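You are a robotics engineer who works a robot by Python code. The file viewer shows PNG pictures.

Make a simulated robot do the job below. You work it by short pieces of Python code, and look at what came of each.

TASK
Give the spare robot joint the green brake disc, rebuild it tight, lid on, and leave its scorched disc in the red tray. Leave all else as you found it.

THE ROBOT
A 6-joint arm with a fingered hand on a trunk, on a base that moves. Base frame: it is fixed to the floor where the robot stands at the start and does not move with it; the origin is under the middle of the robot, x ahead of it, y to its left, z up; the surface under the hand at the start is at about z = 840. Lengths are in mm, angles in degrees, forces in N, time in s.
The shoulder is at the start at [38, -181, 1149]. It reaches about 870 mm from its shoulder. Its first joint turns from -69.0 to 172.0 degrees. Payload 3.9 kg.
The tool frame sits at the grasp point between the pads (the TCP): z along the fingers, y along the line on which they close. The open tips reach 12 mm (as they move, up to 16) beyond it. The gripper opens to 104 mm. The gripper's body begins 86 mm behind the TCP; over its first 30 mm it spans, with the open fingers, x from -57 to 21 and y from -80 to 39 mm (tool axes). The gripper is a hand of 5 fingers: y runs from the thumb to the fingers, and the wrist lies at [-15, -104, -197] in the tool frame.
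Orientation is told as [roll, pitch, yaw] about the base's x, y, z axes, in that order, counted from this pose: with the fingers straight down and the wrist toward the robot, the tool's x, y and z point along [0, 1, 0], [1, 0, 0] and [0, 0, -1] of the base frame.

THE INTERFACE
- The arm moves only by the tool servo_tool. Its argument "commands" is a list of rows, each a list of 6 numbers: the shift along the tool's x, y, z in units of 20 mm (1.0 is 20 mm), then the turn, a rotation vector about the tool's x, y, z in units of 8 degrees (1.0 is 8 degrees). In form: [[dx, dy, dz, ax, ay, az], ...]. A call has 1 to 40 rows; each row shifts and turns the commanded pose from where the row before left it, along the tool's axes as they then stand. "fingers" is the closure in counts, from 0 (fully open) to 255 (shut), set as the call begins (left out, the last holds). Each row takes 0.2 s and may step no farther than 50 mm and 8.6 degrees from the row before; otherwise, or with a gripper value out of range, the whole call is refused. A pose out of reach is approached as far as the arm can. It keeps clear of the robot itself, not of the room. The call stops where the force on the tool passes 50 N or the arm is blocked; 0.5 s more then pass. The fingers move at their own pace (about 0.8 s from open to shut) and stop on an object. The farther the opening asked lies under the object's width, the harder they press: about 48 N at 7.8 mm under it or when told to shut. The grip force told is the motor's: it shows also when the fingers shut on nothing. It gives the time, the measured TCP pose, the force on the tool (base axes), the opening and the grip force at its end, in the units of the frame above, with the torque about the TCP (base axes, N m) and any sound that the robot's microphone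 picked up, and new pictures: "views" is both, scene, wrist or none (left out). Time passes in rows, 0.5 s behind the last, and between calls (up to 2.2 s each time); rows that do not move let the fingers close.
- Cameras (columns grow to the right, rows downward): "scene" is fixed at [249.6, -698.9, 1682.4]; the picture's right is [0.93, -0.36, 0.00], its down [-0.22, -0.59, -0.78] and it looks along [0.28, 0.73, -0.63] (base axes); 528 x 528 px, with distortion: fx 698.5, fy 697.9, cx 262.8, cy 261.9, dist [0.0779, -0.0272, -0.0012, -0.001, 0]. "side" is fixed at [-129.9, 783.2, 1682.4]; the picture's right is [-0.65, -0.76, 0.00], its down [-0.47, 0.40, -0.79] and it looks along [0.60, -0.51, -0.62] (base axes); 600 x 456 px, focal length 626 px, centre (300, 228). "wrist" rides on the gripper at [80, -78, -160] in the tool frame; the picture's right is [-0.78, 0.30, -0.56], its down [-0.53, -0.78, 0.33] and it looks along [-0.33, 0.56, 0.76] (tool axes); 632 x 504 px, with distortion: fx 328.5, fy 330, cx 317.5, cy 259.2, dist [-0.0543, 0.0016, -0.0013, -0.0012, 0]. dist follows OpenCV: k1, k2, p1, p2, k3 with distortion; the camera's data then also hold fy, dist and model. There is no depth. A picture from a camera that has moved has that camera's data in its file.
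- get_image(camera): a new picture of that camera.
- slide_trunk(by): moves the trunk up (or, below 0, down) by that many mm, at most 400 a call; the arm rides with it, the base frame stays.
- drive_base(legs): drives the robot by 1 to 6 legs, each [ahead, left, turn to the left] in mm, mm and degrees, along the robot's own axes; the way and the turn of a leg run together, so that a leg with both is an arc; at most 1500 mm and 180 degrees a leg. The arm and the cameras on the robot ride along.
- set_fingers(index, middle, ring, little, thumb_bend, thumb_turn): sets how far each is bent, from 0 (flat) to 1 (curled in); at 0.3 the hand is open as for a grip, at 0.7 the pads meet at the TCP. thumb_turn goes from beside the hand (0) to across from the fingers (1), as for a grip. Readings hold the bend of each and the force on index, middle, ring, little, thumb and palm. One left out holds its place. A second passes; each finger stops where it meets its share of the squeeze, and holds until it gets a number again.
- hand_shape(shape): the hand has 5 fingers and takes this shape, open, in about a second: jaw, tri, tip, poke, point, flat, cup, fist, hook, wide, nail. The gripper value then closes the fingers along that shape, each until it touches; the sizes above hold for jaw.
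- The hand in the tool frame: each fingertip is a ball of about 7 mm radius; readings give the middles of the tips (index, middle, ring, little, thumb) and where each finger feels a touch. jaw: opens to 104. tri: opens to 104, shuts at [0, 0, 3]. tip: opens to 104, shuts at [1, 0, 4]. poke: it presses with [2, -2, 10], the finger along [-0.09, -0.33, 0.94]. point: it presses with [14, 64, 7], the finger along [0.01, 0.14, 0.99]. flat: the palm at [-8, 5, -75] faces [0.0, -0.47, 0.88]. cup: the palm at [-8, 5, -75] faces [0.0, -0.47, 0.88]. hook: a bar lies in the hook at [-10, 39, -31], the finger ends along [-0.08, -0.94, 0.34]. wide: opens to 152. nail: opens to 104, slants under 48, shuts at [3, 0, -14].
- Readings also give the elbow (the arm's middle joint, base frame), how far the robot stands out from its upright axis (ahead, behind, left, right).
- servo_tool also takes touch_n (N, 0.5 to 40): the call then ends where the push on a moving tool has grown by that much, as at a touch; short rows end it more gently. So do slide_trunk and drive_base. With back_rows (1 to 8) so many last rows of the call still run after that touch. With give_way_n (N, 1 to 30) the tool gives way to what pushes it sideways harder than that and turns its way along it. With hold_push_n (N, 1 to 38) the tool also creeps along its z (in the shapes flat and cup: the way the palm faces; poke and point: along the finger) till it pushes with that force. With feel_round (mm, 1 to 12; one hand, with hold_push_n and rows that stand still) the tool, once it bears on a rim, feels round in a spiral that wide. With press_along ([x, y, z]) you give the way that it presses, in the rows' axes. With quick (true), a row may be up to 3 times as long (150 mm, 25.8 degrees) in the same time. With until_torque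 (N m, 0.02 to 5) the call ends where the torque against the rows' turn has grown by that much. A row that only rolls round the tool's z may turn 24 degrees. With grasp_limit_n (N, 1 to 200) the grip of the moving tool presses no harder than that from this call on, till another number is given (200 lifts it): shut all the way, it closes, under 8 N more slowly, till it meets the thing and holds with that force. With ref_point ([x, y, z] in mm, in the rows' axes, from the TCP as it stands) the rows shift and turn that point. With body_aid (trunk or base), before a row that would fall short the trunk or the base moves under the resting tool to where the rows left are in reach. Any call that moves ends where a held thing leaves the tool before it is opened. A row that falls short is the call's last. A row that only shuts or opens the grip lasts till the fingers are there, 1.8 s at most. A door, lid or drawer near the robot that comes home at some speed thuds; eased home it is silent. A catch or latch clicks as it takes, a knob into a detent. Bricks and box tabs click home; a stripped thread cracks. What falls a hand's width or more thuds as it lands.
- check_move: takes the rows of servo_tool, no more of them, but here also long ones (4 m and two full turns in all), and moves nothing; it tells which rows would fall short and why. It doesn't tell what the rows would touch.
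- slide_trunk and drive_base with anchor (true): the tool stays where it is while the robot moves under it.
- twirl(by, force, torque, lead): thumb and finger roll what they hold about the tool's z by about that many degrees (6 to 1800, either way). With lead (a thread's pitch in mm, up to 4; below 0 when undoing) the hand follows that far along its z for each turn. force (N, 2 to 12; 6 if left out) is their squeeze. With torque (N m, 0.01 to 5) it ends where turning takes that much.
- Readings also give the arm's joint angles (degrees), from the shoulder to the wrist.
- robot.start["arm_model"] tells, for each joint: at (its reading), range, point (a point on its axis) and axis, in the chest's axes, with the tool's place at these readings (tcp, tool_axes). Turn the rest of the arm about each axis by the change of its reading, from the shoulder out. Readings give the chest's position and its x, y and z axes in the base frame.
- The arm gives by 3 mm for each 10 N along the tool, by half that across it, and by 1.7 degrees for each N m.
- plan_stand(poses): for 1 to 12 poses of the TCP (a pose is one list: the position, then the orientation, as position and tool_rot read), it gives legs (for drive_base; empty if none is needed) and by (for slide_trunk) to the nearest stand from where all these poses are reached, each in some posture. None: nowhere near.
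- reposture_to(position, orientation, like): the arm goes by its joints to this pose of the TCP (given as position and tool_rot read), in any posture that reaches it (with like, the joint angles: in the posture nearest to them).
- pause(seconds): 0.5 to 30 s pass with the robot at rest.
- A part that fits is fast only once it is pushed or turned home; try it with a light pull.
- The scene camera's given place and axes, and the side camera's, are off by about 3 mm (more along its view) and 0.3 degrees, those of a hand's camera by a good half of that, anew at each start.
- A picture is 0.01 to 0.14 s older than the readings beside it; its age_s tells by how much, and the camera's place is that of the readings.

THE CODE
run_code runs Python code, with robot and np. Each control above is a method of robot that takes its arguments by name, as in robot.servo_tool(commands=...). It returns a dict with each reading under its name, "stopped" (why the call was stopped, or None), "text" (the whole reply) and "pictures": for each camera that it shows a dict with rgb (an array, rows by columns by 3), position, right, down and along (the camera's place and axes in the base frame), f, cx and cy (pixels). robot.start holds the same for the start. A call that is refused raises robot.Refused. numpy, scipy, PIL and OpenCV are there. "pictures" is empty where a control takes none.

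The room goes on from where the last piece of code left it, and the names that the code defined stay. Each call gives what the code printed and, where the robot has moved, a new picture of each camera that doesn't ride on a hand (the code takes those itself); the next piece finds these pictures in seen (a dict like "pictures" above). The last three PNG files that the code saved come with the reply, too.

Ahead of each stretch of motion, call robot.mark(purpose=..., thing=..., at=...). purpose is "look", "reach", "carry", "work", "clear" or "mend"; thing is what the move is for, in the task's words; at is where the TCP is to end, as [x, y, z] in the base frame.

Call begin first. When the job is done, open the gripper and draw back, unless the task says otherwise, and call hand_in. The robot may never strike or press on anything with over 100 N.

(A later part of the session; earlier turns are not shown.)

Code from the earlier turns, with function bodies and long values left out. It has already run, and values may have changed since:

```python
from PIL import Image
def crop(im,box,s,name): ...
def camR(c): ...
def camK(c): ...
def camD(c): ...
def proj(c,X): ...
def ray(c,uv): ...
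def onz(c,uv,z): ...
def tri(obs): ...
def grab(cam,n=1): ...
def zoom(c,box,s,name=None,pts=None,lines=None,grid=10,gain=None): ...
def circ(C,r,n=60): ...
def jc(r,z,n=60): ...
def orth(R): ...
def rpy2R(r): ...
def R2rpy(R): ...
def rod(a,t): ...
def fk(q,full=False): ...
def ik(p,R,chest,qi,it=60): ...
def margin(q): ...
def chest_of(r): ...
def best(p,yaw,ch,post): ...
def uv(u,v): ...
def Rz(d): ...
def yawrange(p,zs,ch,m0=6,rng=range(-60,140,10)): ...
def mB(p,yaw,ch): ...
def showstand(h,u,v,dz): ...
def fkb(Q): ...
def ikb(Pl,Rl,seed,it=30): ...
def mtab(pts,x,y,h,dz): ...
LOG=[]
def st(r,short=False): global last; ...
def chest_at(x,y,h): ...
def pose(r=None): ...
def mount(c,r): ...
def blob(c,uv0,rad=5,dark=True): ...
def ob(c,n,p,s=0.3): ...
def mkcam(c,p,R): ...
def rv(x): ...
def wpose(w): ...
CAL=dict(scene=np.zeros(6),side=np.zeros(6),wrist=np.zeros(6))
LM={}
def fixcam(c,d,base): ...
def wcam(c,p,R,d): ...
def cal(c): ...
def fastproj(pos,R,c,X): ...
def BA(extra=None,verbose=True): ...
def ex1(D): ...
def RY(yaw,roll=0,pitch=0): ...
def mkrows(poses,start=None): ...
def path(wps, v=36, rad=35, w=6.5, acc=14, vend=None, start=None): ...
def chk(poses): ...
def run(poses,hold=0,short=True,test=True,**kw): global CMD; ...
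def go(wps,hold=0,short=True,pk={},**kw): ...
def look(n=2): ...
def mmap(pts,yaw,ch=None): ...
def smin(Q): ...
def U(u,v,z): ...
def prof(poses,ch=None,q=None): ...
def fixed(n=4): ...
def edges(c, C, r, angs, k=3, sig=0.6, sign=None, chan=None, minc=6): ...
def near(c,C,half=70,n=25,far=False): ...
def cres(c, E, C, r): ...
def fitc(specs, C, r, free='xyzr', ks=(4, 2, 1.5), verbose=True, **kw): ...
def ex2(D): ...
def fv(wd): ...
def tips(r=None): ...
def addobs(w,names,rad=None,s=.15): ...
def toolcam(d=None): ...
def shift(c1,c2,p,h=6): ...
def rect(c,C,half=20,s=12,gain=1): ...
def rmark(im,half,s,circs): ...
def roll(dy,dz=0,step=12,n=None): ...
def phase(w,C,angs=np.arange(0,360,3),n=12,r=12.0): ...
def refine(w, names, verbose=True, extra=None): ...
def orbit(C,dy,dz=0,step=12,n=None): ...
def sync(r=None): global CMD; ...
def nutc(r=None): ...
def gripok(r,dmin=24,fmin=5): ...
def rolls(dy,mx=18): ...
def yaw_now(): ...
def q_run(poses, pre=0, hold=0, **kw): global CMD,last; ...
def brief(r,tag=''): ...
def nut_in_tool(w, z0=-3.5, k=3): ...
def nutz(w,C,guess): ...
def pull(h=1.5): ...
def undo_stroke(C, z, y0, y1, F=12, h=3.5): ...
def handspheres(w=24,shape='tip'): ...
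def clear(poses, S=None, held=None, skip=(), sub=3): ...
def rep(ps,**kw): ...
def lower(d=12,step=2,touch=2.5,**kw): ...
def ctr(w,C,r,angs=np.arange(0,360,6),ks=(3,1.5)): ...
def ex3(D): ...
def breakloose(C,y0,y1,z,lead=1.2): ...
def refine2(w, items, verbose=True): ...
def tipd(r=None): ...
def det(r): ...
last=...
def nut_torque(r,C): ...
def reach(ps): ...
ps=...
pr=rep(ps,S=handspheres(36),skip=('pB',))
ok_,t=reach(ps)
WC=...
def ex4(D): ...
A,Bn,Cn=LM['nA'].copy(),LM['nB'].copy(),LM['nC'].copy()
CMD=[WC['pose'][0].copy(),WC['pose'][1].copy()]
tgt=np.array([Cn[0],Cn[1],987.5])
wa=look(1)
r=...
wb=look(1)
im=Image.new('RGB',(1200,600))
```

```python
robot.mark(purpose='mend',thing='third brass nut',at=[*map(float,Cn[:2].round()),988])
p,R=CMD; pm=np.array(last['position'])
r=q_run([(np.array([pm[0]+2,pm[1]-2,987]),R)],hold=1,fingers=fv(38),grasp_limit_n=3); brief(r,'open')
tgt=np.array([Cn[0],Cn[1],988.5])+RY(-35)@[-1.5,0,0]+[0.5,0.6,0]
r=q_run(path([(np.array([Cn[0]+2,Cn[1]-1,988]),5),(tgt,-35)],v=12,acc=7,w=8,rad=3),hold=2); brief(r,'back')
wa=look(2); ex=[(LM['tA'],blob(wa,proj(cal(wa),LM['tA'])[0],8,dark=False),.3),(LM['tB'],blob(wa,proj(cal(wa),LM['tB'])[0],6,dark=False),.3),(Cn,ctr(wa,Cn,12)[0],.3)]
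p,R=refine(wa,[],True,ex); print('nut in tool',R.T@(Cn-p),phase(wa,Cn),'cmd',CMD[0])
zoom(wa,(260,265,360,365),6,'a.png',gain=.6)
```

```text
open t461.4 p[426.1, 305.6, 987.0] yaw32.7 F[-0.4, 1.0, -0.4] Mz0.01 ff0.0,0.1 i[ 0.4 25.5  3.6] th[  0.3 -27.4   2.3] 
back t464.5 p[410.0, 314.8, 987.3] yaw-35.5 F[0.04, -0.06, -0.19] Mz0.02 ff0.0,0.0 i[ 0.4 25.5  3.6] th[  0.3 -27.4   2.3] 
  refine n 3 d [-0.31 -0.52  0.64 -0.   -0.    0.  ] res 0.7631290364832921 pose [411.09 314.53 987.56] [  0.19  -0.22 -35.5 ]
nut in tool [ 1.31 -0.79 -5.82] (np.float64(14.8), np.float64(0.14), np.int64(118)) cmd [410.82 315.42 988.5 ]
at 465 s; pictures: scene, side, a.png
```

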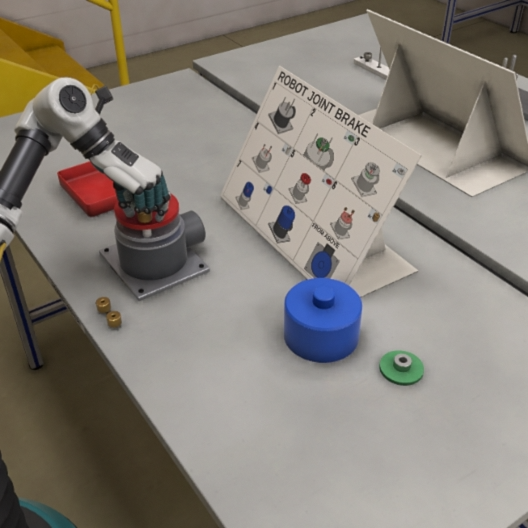

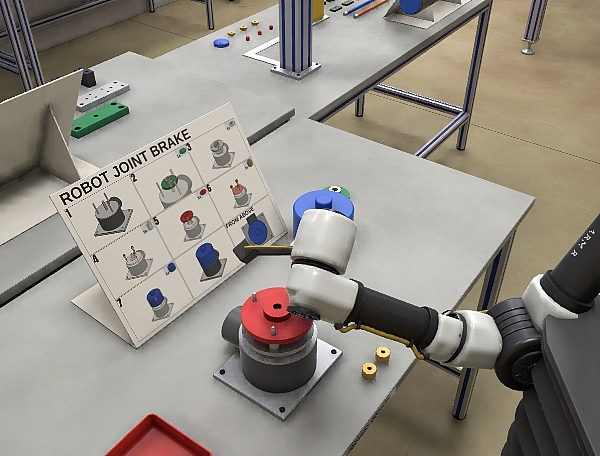

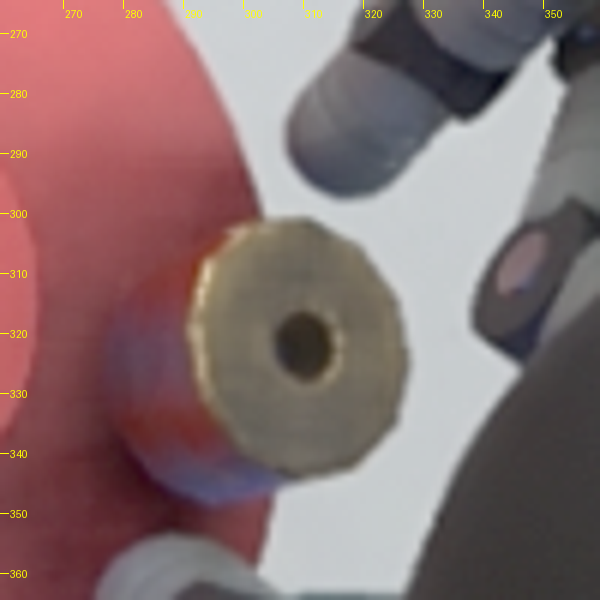

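```python
import inspect
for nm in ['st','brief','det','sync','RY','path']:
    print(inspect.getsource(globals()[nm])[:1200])
w=look(); S,D=fixed()
Image.fromarray(w['rgb']).resize((1264,1008),Image.BICUBIC).save('w.png')
p=proj(cal(S),[424,360,980])[0]; zoom(cal(S),(p[0]-80,p[1]-80,p[0]+80,p[1]+80),6,'s.png')
p=proj(cal(D),[424,360,980])[0]; zoom(cal(D),(p[0]-100,p[1]-100,p[0]+100,p[1]+100),5,'d.png')
```

```text
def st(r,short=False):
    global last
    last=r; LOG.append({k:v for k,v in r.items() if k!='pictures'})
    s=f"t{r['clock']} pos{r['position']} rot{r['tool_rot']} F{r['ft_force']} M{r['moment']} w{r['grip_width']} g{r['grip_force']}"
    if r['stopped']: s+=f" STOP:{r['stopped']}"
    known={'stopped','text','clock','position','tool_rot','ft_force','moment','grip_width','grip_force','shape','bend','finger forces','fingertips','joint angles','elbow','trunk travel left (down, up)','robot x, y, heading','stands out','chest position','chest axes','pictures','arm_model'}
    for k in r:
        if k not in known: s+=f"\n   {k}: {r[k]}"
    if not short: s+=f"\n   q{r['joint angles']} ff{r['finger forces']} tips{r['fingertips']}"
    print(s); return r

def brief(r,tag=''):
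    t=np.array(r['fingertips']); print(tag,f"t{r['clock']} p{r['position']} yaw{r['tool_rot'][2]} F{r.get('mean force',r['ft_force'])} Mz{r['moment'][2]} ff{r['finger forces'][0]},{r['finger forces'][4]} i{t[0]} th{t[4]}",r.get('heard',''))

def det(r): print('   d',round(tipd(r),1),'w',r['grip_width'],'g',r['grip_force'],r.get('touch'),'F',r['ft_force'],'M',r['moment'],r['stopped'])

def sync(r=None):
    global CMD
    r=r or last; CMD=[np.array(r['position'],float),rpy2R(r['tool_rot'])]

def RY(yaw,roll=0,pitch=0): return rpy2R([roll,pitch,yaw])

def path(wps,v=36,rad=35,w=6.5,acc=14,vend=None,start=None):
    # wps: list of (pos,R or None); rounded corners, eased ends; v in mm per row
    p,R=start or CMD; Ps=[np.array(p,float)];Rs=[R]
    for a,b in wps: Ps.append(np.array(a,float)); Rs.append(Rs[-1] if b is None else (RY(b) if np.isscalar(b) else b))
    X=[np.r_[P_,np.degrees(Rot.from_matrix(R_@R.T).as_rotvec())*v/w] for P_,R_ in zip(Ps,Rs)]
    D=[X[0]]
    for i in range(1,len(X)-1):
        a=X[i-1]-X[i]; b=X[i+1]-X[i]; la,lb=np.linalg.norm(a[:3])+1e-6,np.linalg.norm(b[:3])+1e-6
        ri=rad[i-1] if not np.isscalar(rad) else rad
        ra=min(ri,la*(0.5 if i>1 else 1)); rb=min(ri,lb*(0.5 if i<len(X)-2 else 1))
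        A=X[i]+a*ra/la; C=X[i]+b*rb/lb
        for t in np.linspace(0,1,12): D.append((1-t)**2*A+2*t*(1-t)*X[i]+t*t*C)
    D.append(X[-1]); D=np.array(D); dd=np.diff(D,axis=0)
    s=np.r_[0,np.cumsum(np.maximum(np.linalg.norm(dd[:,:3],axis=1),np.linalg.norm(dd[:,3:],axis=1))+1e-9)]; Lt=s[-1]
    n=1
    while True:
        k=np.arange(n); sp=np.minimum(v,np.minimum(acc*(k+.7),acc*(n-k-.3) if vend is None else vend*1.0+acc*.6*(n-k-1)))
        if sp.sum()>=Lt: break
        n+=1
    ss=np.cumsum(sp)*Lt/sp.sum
at 465 s; pictures: w.png, s.png, d.png
```

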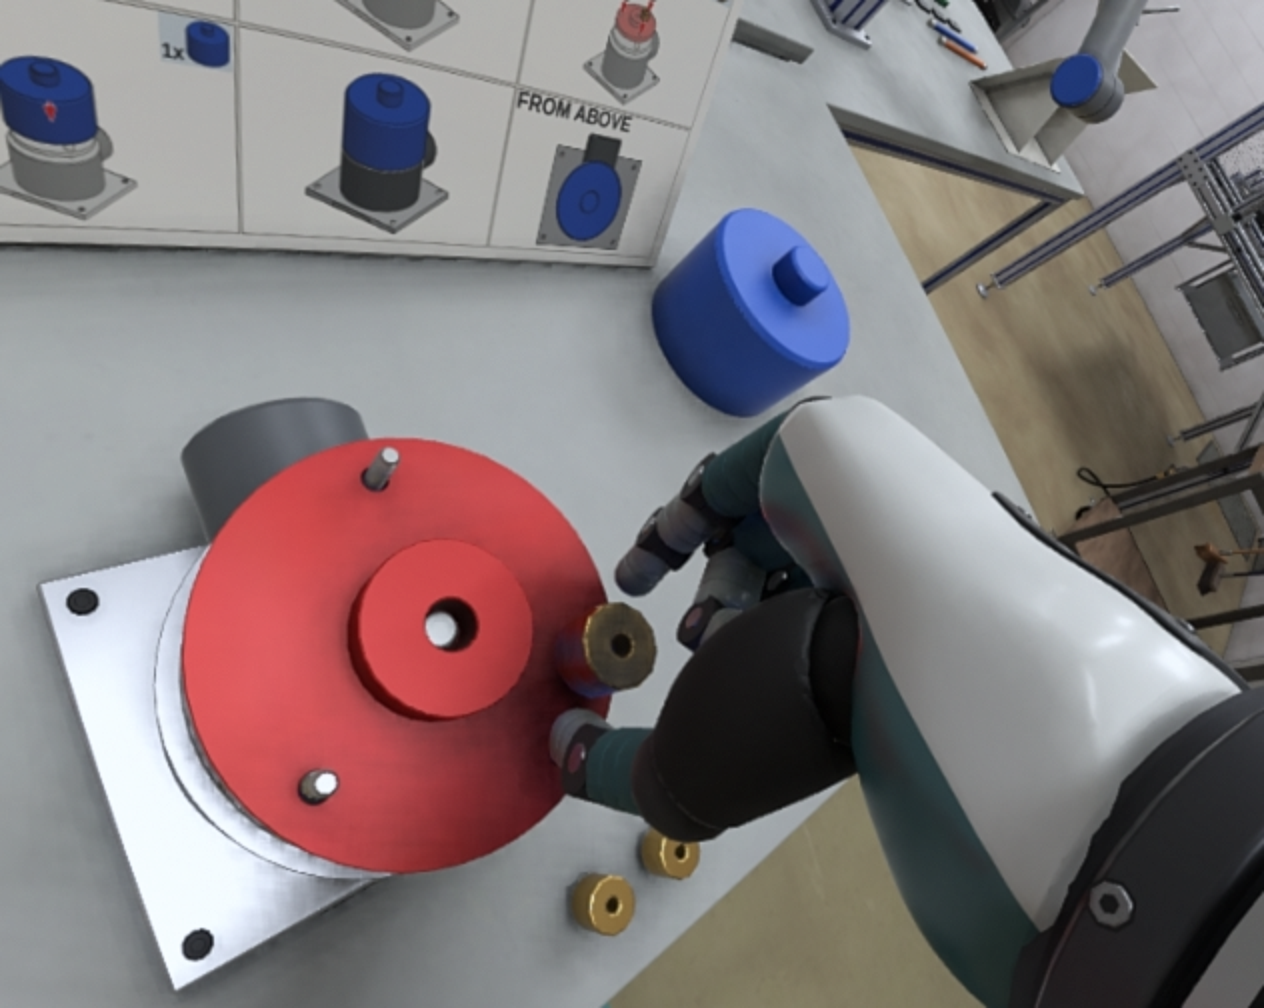

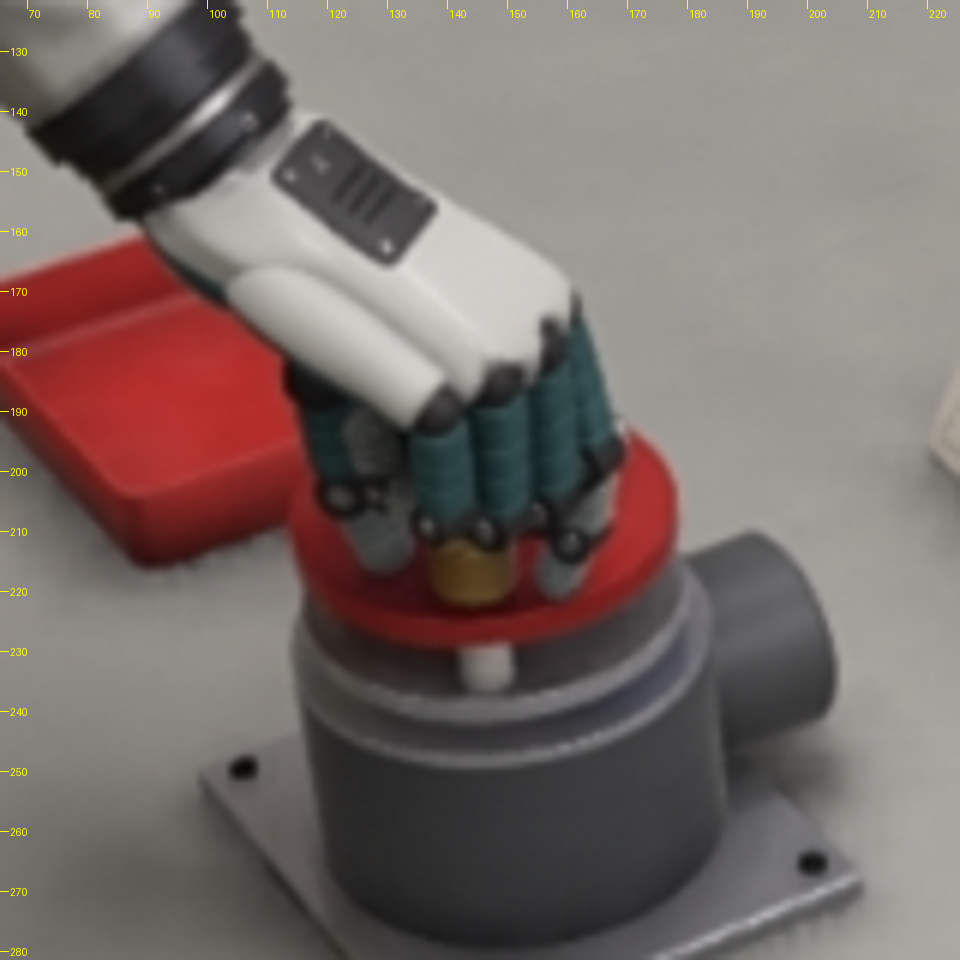

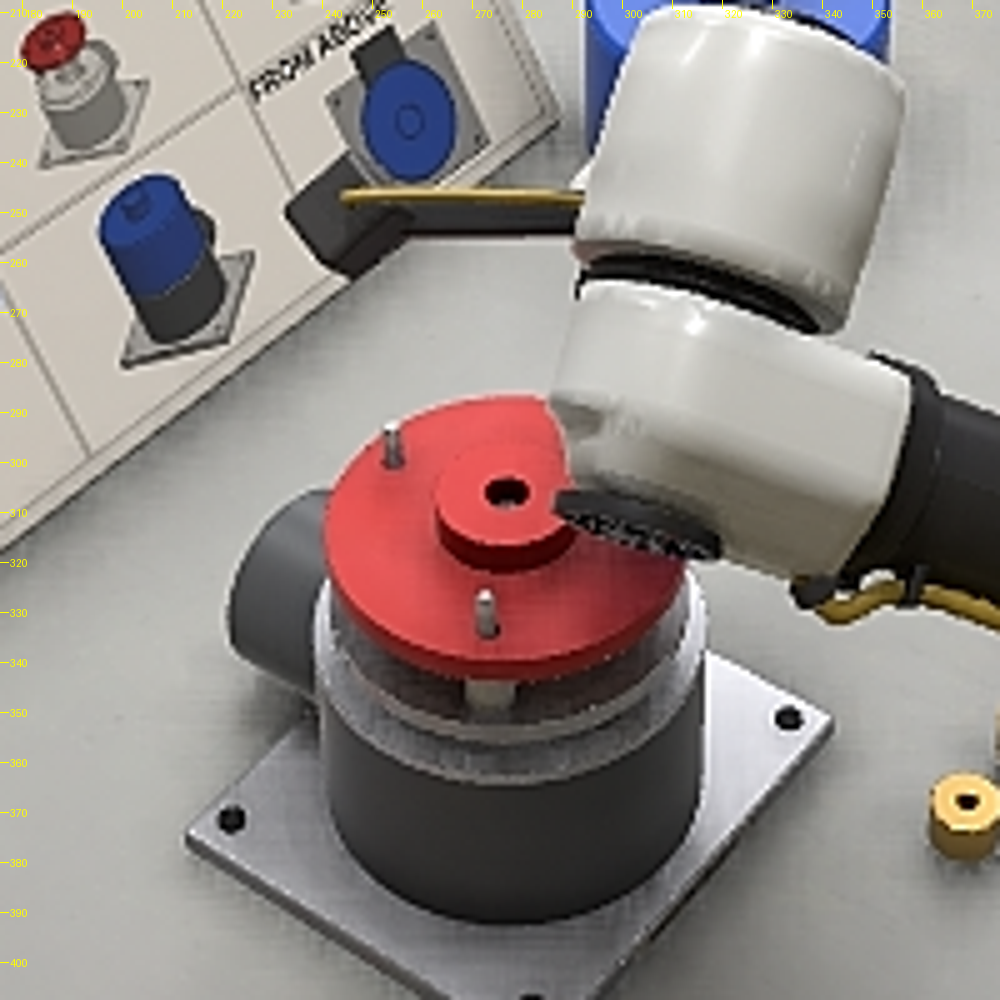

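```python
robot.mark(purpose='work',thing='third brass nut',at=[411,315,988])
r=q_run([],pre=2,fingers=fv(18),grasp_limit_n=3); brief(r,'light'); det(r)
ff=r['finger forces']
if (not r['stopped']) and 1.2<ff[0]<7 and 1.2<ff[4]<7 and np.linalg.norm(r['ft_force'])<7:
    r=q_run([],pre=3,fingers=255,grasp_limit_n=42); brief(r,'firm'); det(r); print('T',nut_torque(r,Cn))
w=look(); refine(w,['s-+','s++','tA','tB'])
zoom(cal(w),(230,240,400,410),6,'w.png')
```

```text
light t465.9 p[409.8, 315.0, 987.5] yaw-35.5 F[-0.68, 0.21, 0.16] Mz-0.01 ff2.5,3.7 i[-0.7 16.9  3.9] th[  0.2 -18.9   3.1] 
   d 35.8 w 20.2 g 3.4 [[2.0, 12.1, 4.0], None, None, None, [0.3, -13.5, 3.0]] F [-1.6, 1.2, 0.9] M [0.05, 0.0, -0.01] None
firm t466.9 p[406.9, 310.7, 986.5] yaw-35.8 F[-4.4, -1.88, 0.34] Mz-0.1 ff29.1,33.9 i[ 1.5 15.6  2.8] th[ -5.2 -10.5   1.7] 
   d 26.1 w 16.7 g 42.4 [[1.9, 11.0, 2.7], None, None, None, [-3.0, -7.7, 2.0]] F [-7.6, -3.5, 0.3] M [-0.04, -0.05, -0.1] None
T -0.12569064052777973
  refine n 2 d [ 0.14  0.57  0.22  0.02 -0.01  0.03] res 0.718536633310265 pose [407.16 312.15 987.08] [ -0.28  -0.29 -35.75]
at 467 s; pictures: scene, side, w.png
```

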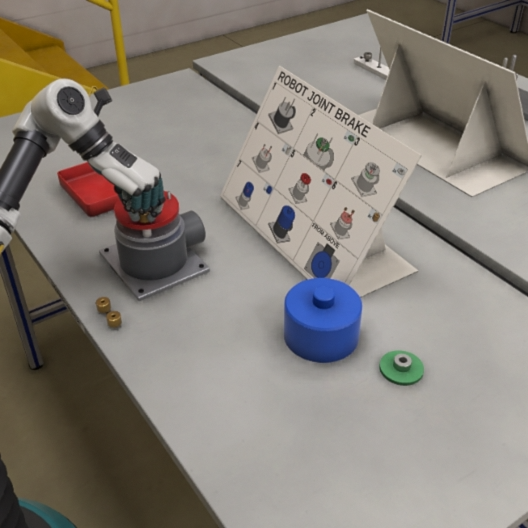

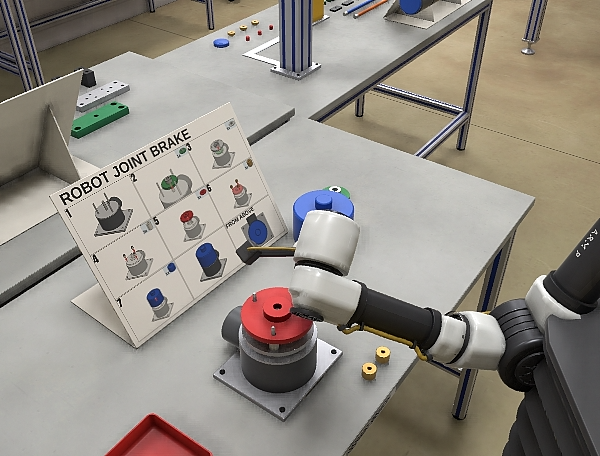

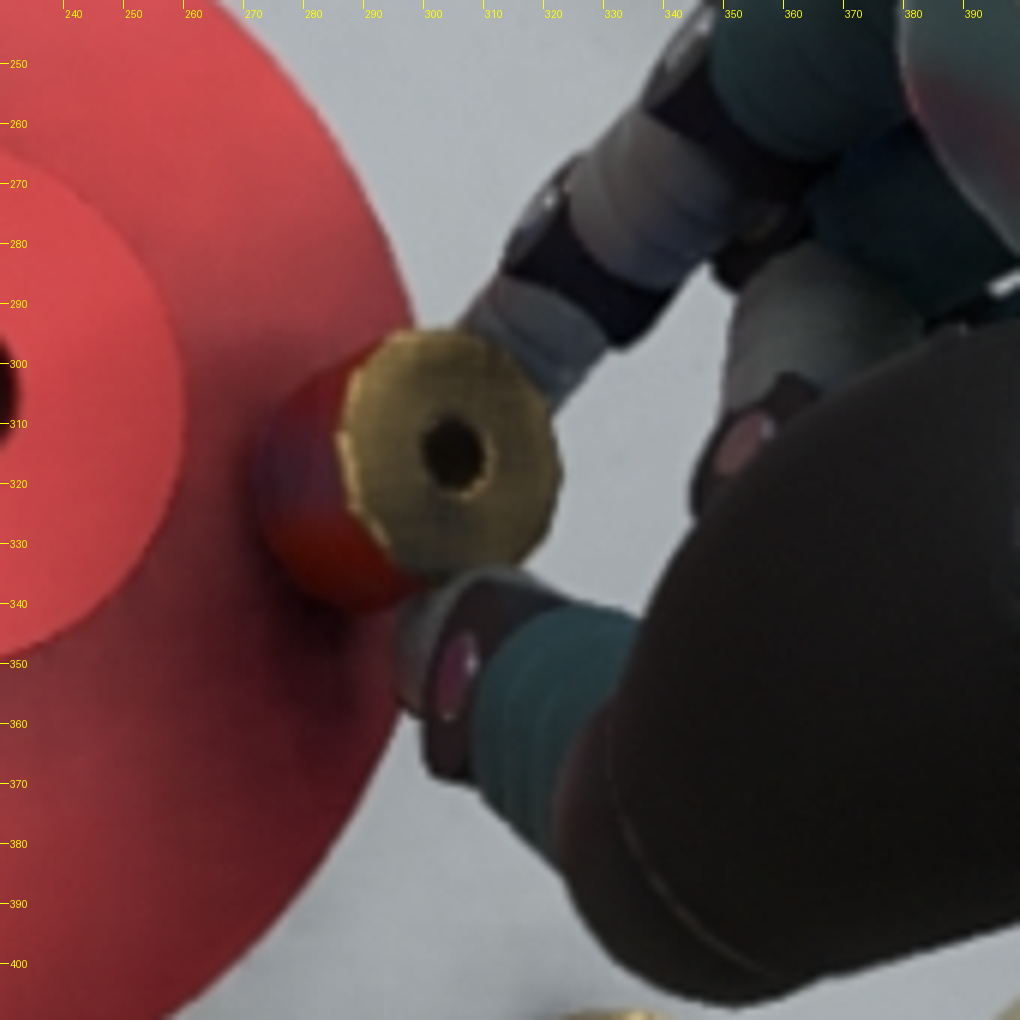

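```python
print(len(LOG))
for i,r in enumerate(LOG):
    if r.get('shape') in ('tip','tri','nail') and r['clock']>30:
        t=np.array(r['fingertips'])
        if r['clock']<130 or 225<r['clock']<330 or r['clock']>425:
            print(i,r['clock'],r['shape'],r['position'],r['tool_rot'][2],'F',r['ft_force'],'Mz',r['moment'][2],'g',r['grip_force'],'ff',r['finger forces'][0],r['finger forces'][4],'i',t[0],'th',t[4],(r['stopped'] or '')[:20])
```

```text
] Mz -0.02 g 0.1 ff 0.1 0.1 i [-0.4 24.6  4.1] th [  0.6 -25.5   2.6] 
60 252.4 tip [393.4, 392.7, 994.0] 97.0 F [0.4, 2.6, -4.8] Mz -0.06 g 11.8 ff 12.3 8.9 i [ 0.7 16.3  3.5] th [ -0.1 -16.6   3.3] 
61 255.4 tip [393.5, 393.7, 993.8] 26.8 F [-0.1, -0.1, -0.4] Mz 0.01 g 0.0 ff 0.1 0.1 i [-0.9 24.2  4.3] th [  0.  -23.5   1.9] 
62 258.3 tip [392.6, 393.0, 993.8] 96.7 F [-0.9, 3.4, -3.7] Mz -0.03 g 11.9 ff 9.8 7.1 i [ 1.3 16.1  3.7] th [ -0.5 -17.    2.3] 
63 261.7 tip [394.6, 391.7, 993.1] 27.0 F [-0.4, 0.5, -0.3] Mz -0.02 g 0.1 ff 0.0 0.1 i [-0.2 23.   4.4] th [ -0.2 -24.8   3.4] 
64 264.6 tip [393.8, 394.7, 994.1] 104.9 F [3.1, 1.4, -4.6] Mz -0.02 g 11.9 ff 11.7 9.6 i [ 0.6 16.2  3.9] th [ -0.1 -16.9   3.1] 
65 267.6 tip [392.7, 393.7, 993.8] 26.8 F [-0.1, 0.5, 0.2] Mz -0.03 g 0.1 ff 0.0 0.0 i [ 0.1 24.3  3.8] th [  0.3 -23.6   2.8] 
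66 271.0 tip [393.5, 392.3, 996.1] 111.8 F [-1.5, 1.4, -4.0] Mz 0.04 g 11.7 ff 8.9 6.7 i [ 0.3 16.7  4.4] th [ -0.2 -16.4   2.5] 
67 274.7 tip [393.6, 390.6, 993.5] 27.0 F [0.5, -0.3, 0.4] Mz 0.04 g 0.1 ff 0.1 0.0 i [ 0.2 23.9  4.5] th [ -0.5 -24.9   2.9] 
68 277.4 tip [393.4, 393.7, 996.1] 119.1 F [3.3, 3.0, -6.2] Mz -0.05 g 12.0 ff 9.7 8.9 i [ 0.3 17.6  4.4] th [ -1.2 -16.1   2.2] 
69 280.6 tip [392.8, 392.3, 993.2] 26.8 F [-0.6, -0.1, -0.2] Mz 0.01 g 0.0 ff 0.1 0.0 i [-0.2 23.1  4. ] th [  0.  -25.7   2.3] 
70 283.8 tip [393.7, 393.8, 997.0] 124.9 F [2.2, 4.0, -4.2] Mz -0.07 g 12.2 ff 11.2 9.3 i [ 0.9 16.3  4.7] th [ -0.1 -17.1   2.5] 
71 287.3 tip [393.5, 393.4, 995.7] 26.9 F [-0.6, -0.8, 0.4] Mz 0.04 g 0.1 ff 0.0 0.1 i [ 0.7 23.6  3.9] th [  0.2 -23.8   3.1] 
72 290.7 tip [393.5, 392.4, 998.8] 125.0 F [-0.9, -1.2, -0.6] Mz 0.01 g 12.3 ff 10.0 10.0 i [-0.4 16.2  3.2] th [  1.3 -15.7   3.1] 
73 294.9 tip [310.7, 259.6, 863.3] 50.0 F [0.5, 0.9, -0.8] Mz -0.01 g 12.2 ff 10.1 10.0 i [-0.4 16.2  3.2] th [  0.8 -16.    1.4] 
74 296.3 tip [309.3, 257.4, 859.3] 50.0 F [0.4, 0.5, 1.4] Mz 0.01 g 12.3 ff 10.3 10.5 i [-0.4 16.2  3.2] th [  0.9 -15.7   3.7] stopped in row 4: th
75 297.7 tip [309.3, 257.5, 858.9] 50.0 F [0.5, 0.0, -0.1] Mz -0.03 g 0.1 ff 0.0 0.0 i [-0.3 25.1  3.1] th [ -0.3 -26.    3.2] 
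76 301.2 tip [468.9, 368.8, 1013.3] 56.7 F [-0.8, 0.1, -0.7] Mz -0.02 g 0.0 ff 0.1 0.0 i [-0.3 25.1  3.1] th [ -0.3 -26.    3.2] 
77 302.5 tip [468.9, 370.0, 989.3] 57.3 F [0.4, 0.0, -0.5] Mz 0.03 g 0.1 ff 0.0 0.1 i [-0.2 23.7  3.7] th [ -0.2 -25.5   3.3] 
78 304.5 tip [475.2, 371.0, 1000.9] 57.1 F [0.0, -0.2, 0.2] Mz 0.02 g 32.7 ff 0.0 0.0 i [  7.8 -27.  -14.1] th [  0.4  18.  -11.4] stopped in row 3: th
79 305.5 tip [471.7, 370.9, 1012.3] 56.9 F [-0.3, -0.1, 0.4] Mz -0.01 g 17.2 ff 0.0 0.0 i [ 4.9 -7.9 -0.2] th [-7.1  3.6 -0.4] 
80 306.6 tip [467.6, 369.5, 1014.2] 57.1 F [0.7, 0.7, 0.0] Mz 0.0 g 0.0 ff 0.0 0.0 i [-0.4 23.3  3.6] th [ -0.5 -24.9   2.7] 
81 307.7 tip [469.5, 370.3, 988.9] 57.6 F [0.3, -0.3, -0.7] Mz 0.0 g 0.1 ff 0.0 0.0 i [-0.4 23.3  3.6] th [ -0.5 -24.9   2.7] 
82 308.9 tip [472.9, 367.7, 991.6] 57.4 F [10.0, -6.0, 8.1] Mz -0.09 g 11.0 ff 0.1 0.0 i [ 0.2 14.9  5.5] th [ -1.  -17.1   3.1] 
83 309.4 tip [472.9, 367.7, 998.2] 57.2 F [7.1, -6.2, 16.8] Mz 0.01 g 10.3 ff 1.3 2.3 i [ 1.  11.2  3.9] th [-1.1 -8.7  1. ] 
84 310.5 tip [468.5, 370.8, 998.9] 62.6 F [-0.8, -0.8, 0.3] Mz -0.01 g 0.0 ff 0.1 0.1 i [ 0.2 24.4  3.2] th [ -0.1 -24.4   3.3] 
85 311.6 tip [468.7, 373.2, 987.1] 67.8 F [0.7, -0.8, 0.0] Mz 0.0 g 0.2 ff 0.0 0.1 i [ 0.2 24.4  3.2] th [ -0.1 -24.4   3.3] 
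86 313.3 tip [471.3, 371.4, 1001.9] 67.6 F [5.8, -4.6, 31.2] Mz -0.16 g 2.6 ff 0.0 0.1 i [1.5 9.3 2.2] th [  1.2 -11.1   1.1] 
87 314.5 tip [468.2, 372.8, 1002.3] 62.8 F [0.5, 0.1, 0.2] Mz -0.02 g 0.2 ff 0.0 0.0 i [ 0.  24.8  3.8] th [ -0.1 -25.3   3.7] 
88 315.5 tip [467.6, 370.8, 989.3] 58.6 F [0.2, 0.4, 0.1] Mz 0.0 g 0.0 ff 0.0 0.0 i [ 0.  24.8  3.8] th [ -0.1 -25.3   3.7] 
89 316.9 tip [467.2, 373.7, 1001.4] 58.7 F [3.7, 3.3, 18.1] Mz 0.06 g 21.4 ff 2.3 0.0 i [1.  8.3 4.8] th [  0.7 -11.3   3.3] 
90 318.1 tip [468.1, 371.1, 1000.7] 58.7 F [-0.6, 0.3, 0.2] Mz 0.03 g 0.0 ff 0.0 0.0 i [ 0.1 27.3  4.4] th [  0.4 -28.2   3. ] 
91 319.5 tip [468.5, 369.4, 990.3] 89.3 F [-1.1, 0.2, 0.6] Mz 0.02 g 0.1 ff 0.0 0.0 i [ 0.1 27.3  4.4] th [  0.4 -28.2   3. ] 
92 320.9 tip [468.9, 361.3, 991.4] 89.0 F [1.4, 0.1, -0.2] Mz -0.04 g 0.1 ff 0.0 0.0 i [-0.7 28.5  3.7] th [  0.4 -28.2   3. ] 
93 322.0 tip [469.6, 356.5, 991.3] 89.1 F [3.2, 3.1, 2.6] Mz -0.14 g 0.1 ff 0.0 0.0 i [ 0.2 30.1  4.3] th [  0.1 -28.9   2.5] 
94 322.5 tip [469.5, 356.5, 991.3] 89.1 F [3.0, 2.4, 1.2] Mz -0.04 g 0.0 ff 0.2 0.0 i [-0.8 30.3  3.4] th [  0.1 -28.9   2.5] 
95 323.0 tip [469.5, 356.5, 991.3] 89.1 F [2.0, 2.1, 3.0] Mz -0.11 g 0.0 ff 0.1 0.0 i [-0.8 30.3  3.4] th [  0.1 -28.9   2.5] 
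96 323.6 tip [469.5, 356.5, 991.3] 89.1 F [2.7, 3.4, 2.8] Mz -0.16 g 0.1 ff 0.0 0.1 i [-0.8 30.3  3.4] th [  0.1 -28.9   2.5] 
97 324.2 tip [469.5, 356.5, 991.3] 89.1 F [3.6, 2.7, 3.4] Mz -0.1 g 0.0 ff 0.0 0.0 i [-0.8 30.3  3.4] th [  0.1 -28.9   2.5] 
98 324.8 tip [469.5, 356.5, 991.3] 89.1 F [2.9, 2.0, 2.6] Mz -0.12 g 0.0 ff 0.1 0.0 i [-0.8 30.3  3.4] th [  0.1 -28.9   2.5] 
99 325.5 tip [469.5, 356.5, 991.3] 89.1 F [3.4, 3.1, 3.6] Mz -0.12 g 0.0 ff 0.0 0.0 i [-0.8 30.3  3.4] th [  0.1 -28.9   2.5] 
100 326.8 tip [469.3, 355.8, 993.1] 88.6 F [11.2, 2.3, 4.1] Mz -0.34 g 0.0 ff 0.0 0.0 i [-1.2 30.9  4.2] th [  0.1 -28.9   2.5] 
101 328.8 tip [470.8, 355.3, 991.6] 102.1 F [16.6, 4.7, 4.6] Mz -0.56 g 0.0 ff 0.1 0.0 i [-1.2 30.9  4.2] th [  0.1 -28.9   2.5] 
138 426.5 tip [468.3, 372.0, 994.4] 136.2 F [-0.5, 2.5, 0.5] Mz -0.01 g 12.0 ff 11.9 9.7 i [-0.2 15.5  3.9] th [  0.4 -17.    2.5] 
139 429.5 tip [469.4, 369.9, 996.3] 41.8 F [1.3, 0.0, 0.6] Mz 0.02 g 0.0 ff 0.1 0.0 i [ 1.3 23.6  4.6] th [ -0.3 -23.9   2.5] 
140 432.7 tip [469.1, 370.3, 996.6] 135.9 F [-1.2, 0.6, -4.8] Mz 0.01 g 13.1 ff 12.2 10.6 i [-0.1 16.   4.4] th [  1.  -16.4   2.3] 
141 436.6 tip [469.4, 371.3, 993.5] 42.0 F [0.7, 0.4, 1.0] Mz 0.01 g 0.1 ff 0.0 0.4 i [-0.3 23.8  3.9] th [  0.3 -24.7   2.5] 
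142 439.6 tip [470.1, 371.5, 996.5] 135.8 F [-1.4, -0.2, -0.8] Mz 0.02 g 11.8 ff 11.5 10.6 i [ 0.7 14.6  4.3] th [  0.2 -16.8   3.3] 
143 440.9 tip [468.9, 371.4, 1012.3] 135.7 F [0.2, 0.2, -1.1] Mz 0.0 g 11.7 ff 11.4 11.2 i [ 0.7 14.6  4.3] th [  0.2 -16.8   3.3] 
144 445.3 tip [321.3, 217.0, 867.6] 49.9 F [0.5, -0.4, -1.5] Mz 0.0 g 11.7 ff 11.3 11.2 i [ 0.7 14.6  4.3] th [  0.2 -16.8   3.3] 
145 447.0 tip [319.6, 217.9, 859.2] 49.9 F [0.9, 0.3, -0.2] Mz 0.0 g 11.7 ff 11.6 11.6 i [ 0.7 14.6  4.3] th [  0.2 -16.8   3.3] stopped in row 6: th
146 448.4 tip [320.7, 215.7, 859.0] 49.9 F [-0.2, -0.4, 0.1] Mz -0.01 g 0.1 ff 0.1 0.0 i [-0.2 25.7  3.7] th [  0.2 -26.4   2.4] 
147 452.9 tip [411.2, 316.2, 1009.1] -35.7 F [-0.3, -0.3, -0.2] Mz 0.01 g 0.0 ff 0.0 0.1 i [-0.1 24.7  4.5] th [  0.2 -26.4   2.4] 
148 454.0 tip [410.6, 315.6, 986.7] -38.4 F [0.6, -0.6, -0.1] Mz -0.09 g 0.1 ff 0.1 0.1 i [-0.1 24.7  4.5] th [  0.2 -26.4   2.4] 
149 455.4 tip [410.7, 315.2, 986.6] -38.4 F [0.8, -0.8, -0.9] Mz -0.04 g 3.3 ff 3.8 2.7 i [-0.7 15.7  4.2] th [  0.5 -18.5   3.7] 
150 457.0 tip [410.8, 314.5, 985.6] -2.1 F [2.1, -0.8, 0.9] Mz -0.02 g 3.0 ff 4.0 2.5 i [-0.7 15.7  4.2] th [  0.5 -18.1   2.7] 
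151 457.8 tip [410.4, 314.7, 985.9] -2.4 F [1.7, -1.9, 1.5] Mz -0.07 g 22.3 ff 21.0 19.6 i [-0.7 15.7  4.2] th [  0.7 -15.8   2.8] 
152 459.8 tip [419.9, 310.1, 984.7] 32.4 F [21.7, -8.6, 0.6] Mz -0.13 g 22.1 ff 21.5 10.1 i [1.2 9.8 3.2] th [-5.4  5.1 -6. ] 
153 461.4 tip [426.1, 305.6, 987.0] 32.7 F [-0.4, 1.0, -0.4] Mz 0.01 g 0.0 ff 0.0 0.1 i [ 0.4 25.5  3.6] th [  0.3 -27.4   2.3] 
154 464.5 tip [410.0, 314.8, 987.3] -35.5 F [0.3, 0.0, -0.4] Mz 0.02 g 0.1 ff 0.0 0.0 i [ 0.4 25.5  3.6] th [  0.3 -27.4   2.3] 
155 465.9 tip [409.8, 315.0, 987.5] -35.5 F [-1.6, 1.2, 0.9] Mz -0.01 g 3.4 ff 2.5 3.7 i [-0.7 16.9  3.9] th [  0.2 -18.9   3.1] 
156 466.9 tip [406.9, 310.7, 986.5] -35.8 F [-7.6, -3.5, 0.3] Mz -0.1 g 42.4 ff 29.1 33.9 i [ 1.5 15.6  2.8] th [ -5.2 -10.5   1.7]
at 467 s; pictures: none, as the robot has not moved
```

```python
def showlog(a,b):
  for i in range(a,b):
    r=LOG[i]; t=np.array(r['fingertips'])
    print(i,r['clock'],r['shape'],r['position'],r['tool_rot'][2],'F',r['ft_force'],'Mz',r['moment'][2],'g',r['grip_force'],'ff',r['finger forces'][0],r['finger forces'][4],'i',t[0],'th',t[4],(r['stopped'] or '')[:20])
showlog(12,42); print(); showlog(100,116)
for i in range(12,42):
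    if 'roll' in LOG[i]['text'] or 'twirl' in LOG[i]['text']: print(i,LOG[i]['text'][:330].replace('\n',' '))
```

```text
12 33.8 tip [389.8, 392.4, 1038.7] 44.8 F [-1.0, 0.2, 0.4] Mz -0.03 g 0.0 ff 0.0 0.0 i [-0.3 58.7  2.7] th [  0.4 -59.5   1.9] 
13 35.7 tip [392.9, 392.7, 988.3] 45.1 F [-0.4, 0.0, 0.5] Mz 0.02 g 0.1 ff 0.1 0.1 i [ 0.2 26.4  4. ] th [ -0.2 -28.6   2.7] 
14 95.9 tip [394.8, 393.0, 995.1] 106.4 F [-0.1, 0.2, -0.2] Mz 0.01 g 0.1 ff 0.1 0.2 i [-0.3 21.4  3.6] th [ -0.8 -18.1   2.8] 
15 98.2 tip [391.9, 392.6, 990.7] 50.2 F [0.2, 0.4, 0.0] Mz 0.0 g 0.1 ff 0.0 0.0 i [ 0.2 23.3  4.5] th [ -0.6 -24.9   2.8] 
16 149.4 tip [393.5, 388.5, 1003.9] 61.6 F [-0.3, -0.5, 1.0] Mz 0.02 g 4.1 ff 0.9 0.4 i [ 1.1 15.7  2.7] th [ 1.5 -6.1  1.3] the grip shut on not
17 151.9 tip [391.6, 394.0, 989.4] 29.8 F [0.2, -0.3, -0.4] Mz -0.01 g 0.1 ff 0.1 0.0 i [-0.4 24.9  3.8] th [  0.3 -25.6   2.8] 
18 153.4 tip [392.2, 393.3, 990.2] 29.9 F [1.6, 1.0, 2.0] Mz -0.01 g 34.8 ff 14.3 12.8 i [ 0.1 12.9  5.4] th [  0.5 -15.9   2.8] 
19 154.9 tip [391.5, 390.4, 989.5] 49.9 F [3.9, -4.8, 0.7] Mz -0.22 g 34.7 ff 30.8 31.1 i [-0.1 14.9  5.1] th [  5.2 -13.2   2.4] 
20 156.1 tip [391.5, 390.4, 989.0] 69.5 F [4.9, -5.0, 2.0] Mz -0.34 g 35.2 ff 34.5 33.9 i [ 0.4 16.3  5.2] th [  5.5 -12.    2. ] 
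21 158.2 tip [383.5, 400.3, 985.7] 92.8 F [-6.0, 9.5, -2.2] Mz 0.01 g 43.7 ff 17.8 0.1 i [ 2.2  1.9 -0.7] th [ 14.2  22.6 -12.5] stopped in row 6: th
22 161.4 tip [394.1, 390.9, 1021.8] 34.8 F [0.3, 0.3, 0.9] Mz 0.04 g 0.1 ff 0.0 0.0 i [-0.7 33.1  4.2] th [  0.1 -33.1   2.8] 
23 162.3 tri [393.7, 390.7, 1021.5] 35.0 F [-0.7, -0.5, 0.3] Mz 0.0 g 0.1 ff 0.0 0.1 i [ 7.7 57.8  2.2] th [  0.1 -59.2   2.4] 
24 169.0 tri [391.6, 392.5, 987.7] 27.7 F [-0.2, 0.7, -0.1] Mz -0.02 g 0.0 ff 0.1 0.1 i [ 9.6 23.1  4. ] th [  0.1 -23.7   2.1] 
25 170.6 tri [395.9, 390.1, 994.9] 27.4 F [6.7, -6.1, 9.9] Mz -0.12 g 5.6 ff 1.4 0.4 i [10.1 11.6  6.4] th [ -0.6 -16.3   4.1] 
26 171.6 tri [397.3, 398.7, 998.4] 37.7 F [2.3, 9.3, -1.7] Mz -0.05 g 35.4 ff 10.1 0.0 i [ 8.3 -0.6  2.1] th [  3.6  27.  -15.9] stopped in row 3: th
27 173.0 tri [394.4, 388.2, 1016.1] 29.8 F [0.3, -0.9, 0.1] Mz -0.03 g 0.0 ff 0.1 0.0 i [ 9.5 32.3  3.8] th [  0.3 -32.9   2.9] 
28 173.9 tip [394.4, 388.5, 1016.2] 29.8 F [-0.8, 0.4, -0.8] Mz 0.03 g 0.1 ff 0.0 0.0 i [ 1.5 57.7  3.5] th [ -0.4 -58.8   1.7] 
29 175.4 tip [393.2, 391.7, 989.1] 29.8 F [0.8, 0.6, 0.0] Mz 0.01 g 0.0 ff 0.1 0.1 i [ 1.  17.9  3.8] th [ -0.3 -20.3   1.9] 
30 177.2 tip [393.0, 391.8, 989.3] 29.8 F [-1.3, -1.3, 0.3] Mz 0.0 g 32.8 ff 29.5 30.9 i [-0.1 16.1  4.2] th [  0.6 -15.    1.5] 
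31 178.7 tip [393.4, 391.5, 989.9] 65.0 F [0.1, -3.3, 0.5] Mz -0.01 g 32.5 ff 28.4 30.9 i [-0.1 16.1  4.2] th [  1.7 -15.2   2.1] 
32 180.0 tip [393.4, 393.7, 988.6] 95.7 F [2.9, 0.0, 0.0] Mz 0.02 g 13.2 ff 11.4 11.5 i [ 0.4 15.9  4.3] th [ -1.2 -17.    3.2] 
33 182.4 tip [392.9, 393.3, 990.0] 26.7 F [0.4, 0.6, 0.1] Mz 0.01 g 0.0 ff 0.1 0.0 i [ 0.5 24.3  3.6] th [ -0.2 -24.2   3.1] 
34 184.7 tip [392.6, 394.1, 989.7] 96.0 F [1.0, 2.7, 0.6] Mz -0.05 g 11.8 ff 11.9 9.9 i [-0.3 15.4  3.7] th [  0.7 -18.6   3.8] 
35 187.0 tip [392.1, 393.3, 988.7] 27.0 F [-0.2, 0.3, 0.0] Mz 0.02 g 0.1 ff 0.0 0.0 i [ 0.  24.   3.6] th [ -0.3 -25.2   2.6] 
36 189.5 tip [393.6, 394.2, 990.9] 95.8 F [0.8, 1.1, 0.7] Mz -0.01 g 12.3 ff 11.4 9.7 i [-0.1 15.9  3.4] th [  1.3 -16.7   3.2] 
37 191.8 tip [392.6, 392.4, 989.2] 26.9 F [-0.8, 0.2, 0.3] Mz 0.01 g 0.2 ff 0.0 0.1 i [-0.3 24.2  4.5] th [  0.2 -23.9   3.4] 
38 194.2 tip [392.8, 394.1, 989.2] 95.7 F [0.0, -0.4, -0.2] Mz -0.03 g 11.8 ff 10.9 11.2 i [ 0.3 16.   3.6] th [  0.5 -17.1   3.2] 
39 196.5 tip [392.7, 393.8, 988.7] 26.9 F [1.2, 0.4, 0.0] Mz -0.03 g 0.0 ff 0.1 0.0 i [ 0.8 23.3  4.2] th [  0. -25.   3.] 
40 198.6 tip [392.9, 394.4, 989.1] 95.9 F [-0.6, -0.9, 0.6] Mz -0.01 g 12.0 ff 10.6 11.1 i [ 0.9 14.5  4.4] th [  1.1 -16.6   3. ] 
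41 200.9 tip [392.7, 393.0, 989.8] 26.7 F [-0.2, 0.6, -0.1] Mz -0.02 g 0.1 ff 0.0 0.0 i [ 0.2 23.7  3.7] th [  0.  -24.4   3.1] 

100 326.8 tip [469.3, 355.8, 993.1] 88.6 F [11.2, 2.3, 4.1] Mz -0.34 g 0.0 ff 0.0 0.0 i [-1.2 30.9  4.2] th [  0.1 -28.9   2.5] 
101 328.8 tip [470.8, 355.3, 991.6] 102.1 F [16.6, 4.7, 4.6] Mz -0.56 g 0.0 ff 0.1 0.0 i [-1.2 30.9  4.2] th [  0.1 -28.9   2.5] 
102 330.4 tip [469.1, 351.4, 987.8] 125.4 F [-5.0, -1.4, 4.4] Mz 0.14 g 0.2 ff 0.0 0.1 i [ 0.2 27.9  3.9] th [  0.1 -28.9   2.5] 
103 333.0 tip [469.5, 370.2, 989.6] 64.1 F [-0.3, 0.6, -0.2] Mz 0.03 g 0.0 ff 0.0 0.0 i [ 0.  26.9  4.5] th [  0.1 -28.9   2.5] 
104 334.3 tip [472.6, 369.6, 995.4] 63.9 F [7.7, -2.6, 5.7] Mz -0.01 g 3.6 ff 0.2 0.2 i [ 0.7 15.4  3.7] th [ -0.6 -16.9   3.5] 
105 336.1 tip [470.8, 373.3, 989.5] 93.9 F [1.3, 1.4, 5.0] Mz -0.03 g 2.9 ff 0.2 0.2 i [ 0.7 15.4  3.7] th [  0.2 -17.5   2.8] 
106 337.8 tip [468.3, 372.7, 987.7] 134.2 F [-0.4, 1.3, 0.9] Mz -0.02 g 1.6 ff 3.3 1.9 i [-0.7 13.9  4.5] th [  0.1 -17.5   2.7] 
107 340.6 tip [469.5, 369.6, 989.8] 58.3 F [-0.2, 0.3, -0.2] Mz 0.01 g 0.1 ff 0.0 0.0 i [-0.2 24.2  4.5] th [ -0.5 -24.    3.6] 
108 343.2 tip [467.3, 370.9, 991.1] 136.1 F [-0.8, 1.3, -0.5] Mz -0.07 g 11.9 ff 11.5 10.1 i [-0.4 16.   4. ] th [  1.7 -17.6   2.8] 
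109 346.1 tip [468.5, 369.9, 989.7] 58.0 F [0.0, 0.3, 0.4] Mz 0.02 g 0.2 ff 0.0 0.1 i [ 0.1 24.8  4.7] th [ -0.4 -24.9   3.3] 
110 348.7 tip [468.6, 371.1, 990.0] 136.2 F [-1.3, 1.7, -0.5] Mz -0.03 g 12.2 ff 11.4 9.7 i [ 0.8 15.8  4.4] th [  0.6 -16.6   2.1] 
111 351.5 tip [468.9, 371.0, 990.9] 57.9 F [0.1, 0.5, 0.4] Mz 0.02 g 0.1 ff 0.0 0.0 i [-0.3 23.7  3.9] th [  0.6 -25.    1.7] 
112 354.2 tip [467.6, 370.8, 991.8] 136.0 F [-1.1, 1.6, 0.5] Mz -0.02 g 12.0 ff 10.9 9.0 i [ 0.5 15.5  4.7] th [  0.9 -18.2   2.9] 
113 357.0 tip [469.2, 371.4, 991.8] 57.8 F [-0.6, 0.0, 0.4] Mz 0.03 g 0.1 ff 0.1 0.0 i [-0.9 24.2  4.2] th [  0.3 -24.1   2.7] 
114 359.6 tip [469.0, 372.0, 991.5] 136.0 F [-1.0, 1.2, 3.1] Mz -0.03 g 11.5 ff 13.1 11.6 i [-0.1 14.8  4. ] th [  1.4 -17.2   2.8] 
115 362.5 tip [470.2, 371.0, 992.3] 58.1 F [-0.4, -0.1, -1.4] Mz 0.01 g 0.1 ff 0.0 0.0 i [ 0.4 24.2  3.3] th [ -0.4 -25.9   2.8] 
14 clock: 95.9 position: [394.8, 393.0, 995.1] tool_rot: [0.4, 0.0, 106.4] ft_force: [-0.1, 0.2, -0.2] mean force: [0.13, -0.18, -0.27] moment: [0.03, 0.0, 0.01] grip_width: 24.8 grip_force: 0.1 shape: tip bend: [0.59, 1.0, 1.0, 1.0, 0.62, 1.0] finger forces: [0.1, 0.0, 0.0, 0.1, 0.2, 0.0] fingertips: [[-0.3, 21.4, 3.6], [-8.2, -2.
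16 clock: 149.4 position: [393.5, 388.5, 1003.9] tool_rot: [0.1, 0.0, 61.6] ft_force: [-0.3, -0.5, 1.0] mean force: [0.58, 0.77, 1.61] moment: [0.03, -0.01, 0.02] grip_width: 15.6 grip_force: 4.1 shape: tip bend: [0.63, 0.98, 1.0, 1.0, 0.74, 1.0] finger forces: [0.9, 0.0, 0.0, 0.0, 0.4, 0.1] fingertips: [[1.1, 15.7, 2.7], [-9.1, -4
at 467 s; pictures: none, as the robot has not moved
```

```python
g=robot.get_image(camera='wrist'); print({k:v for k,v in g.items() if k not in('pictures',)})
w2=look(); print(w2['position'],w['position'])
zoom(cal(w2),(230,240,400,410),6,'w.png')
print(phase(w,Cn+0,angs=np.arange(0,360,3)) if len(Cn)==3 else Cn)
```

```text
{'stopped': None, 'text': 'taken', 'taken': ''}
[ 390.8  423.4 1146.1] [ 390.8  423.4 1146.1]
(np.float64(15.4), np.float64(0.23), np.int64(108))
at 467 s; pictures: w.png
```

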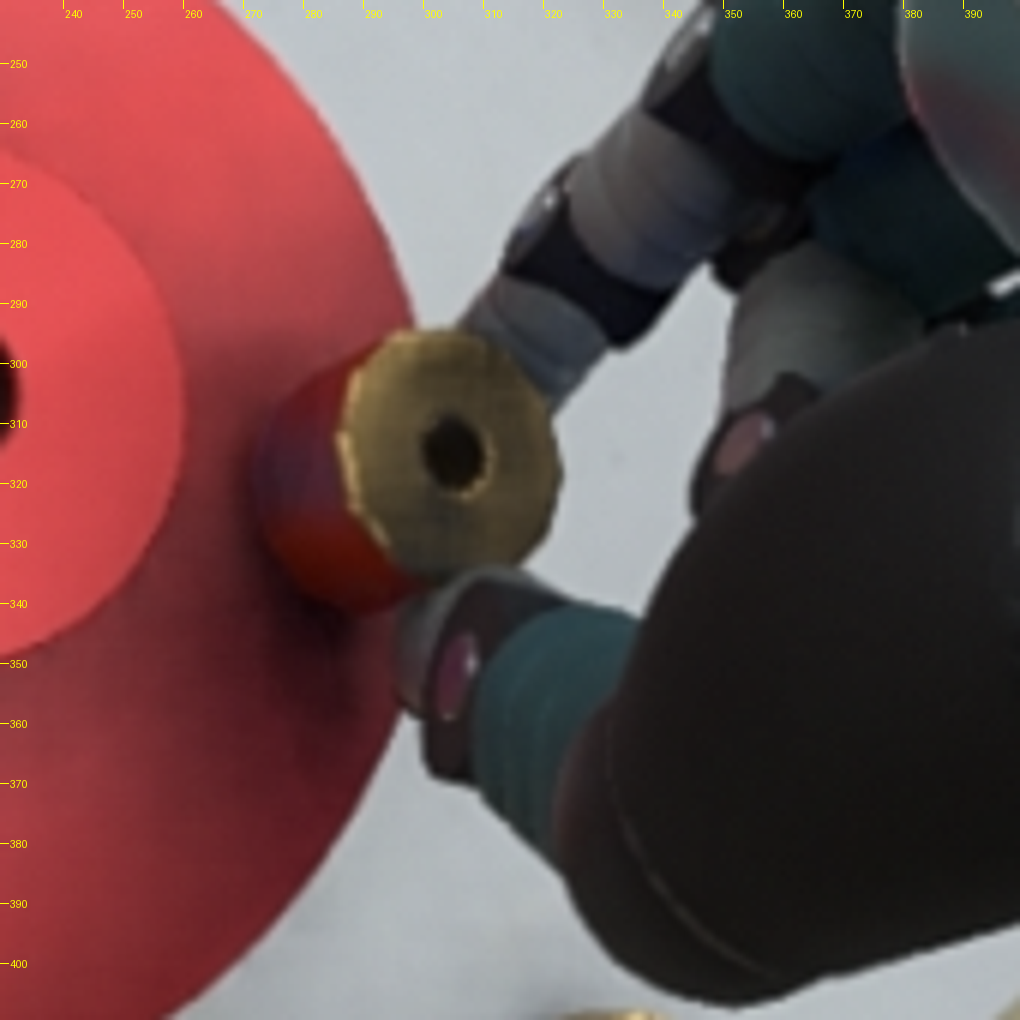

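```python
def nut_in_tool(C,pose_):
    p,R=pose_; return (R.T@(np.array([C[0],C[1],p[2]])-p))[:2]
def cmd_for(C,yaw,z,nx=0,ny=0):
    R=RY(yaw); p=np.array([C[0],C[1],z])-R@np.array([nx,ny,0]); return (p,R)
robot.mark(purpose='mend',thing='third brass nut',at=[411,316,988])
tgt=cmd_for(Cn,-29.6,988.5,nx=-0.6,ny=-0.6)
print(tgt[0],CMD[0])
r=q_run([tgt],pre=1,hold=1,fingers=fv(32),grasp_limit_n=8); brief(r,'open')
w=look(); ps_=refine(w,['s-+','s++','tA','tB']); print('nut in tool',nut_in_tool(Cn,ps_)); print(phase(w,Cn)); 
p_,x=ctr(w,Cn,11.8); print('nut seen',x, nut_in_tool(x[:2],ps_))
zoom(cal(w),(230,240,400,410),6,'w.png')
```

```text
[412.   316.28 988.5 ] [410.82 315.42 988.5 ]
open t469.9 p[419.6, 301.3, 993.5] yaw-30.0 F[21.6, -35.5, 4.8] Mz0.41 ff0.0,38.2 i[ 0.2 22.4  3.9] th[-7.2 -7.4 -0.8] 
  refine n 2 d [-0.41 -0.7  -0.19 -0.03  0.01  0.03] res 0.3260224521352484 pose [419.24 301.25 993.04] [  0.04  -1.19 -30.03]
nut in tool [  8.78 -14.38]
(np.float64(13.9), np.float64(0.17), np.int64(112))
nut seen [411.03 316.31 993.37  12.06] [  8.93 -14.64]
at 470 s; pictures: scene, side, w.png
```

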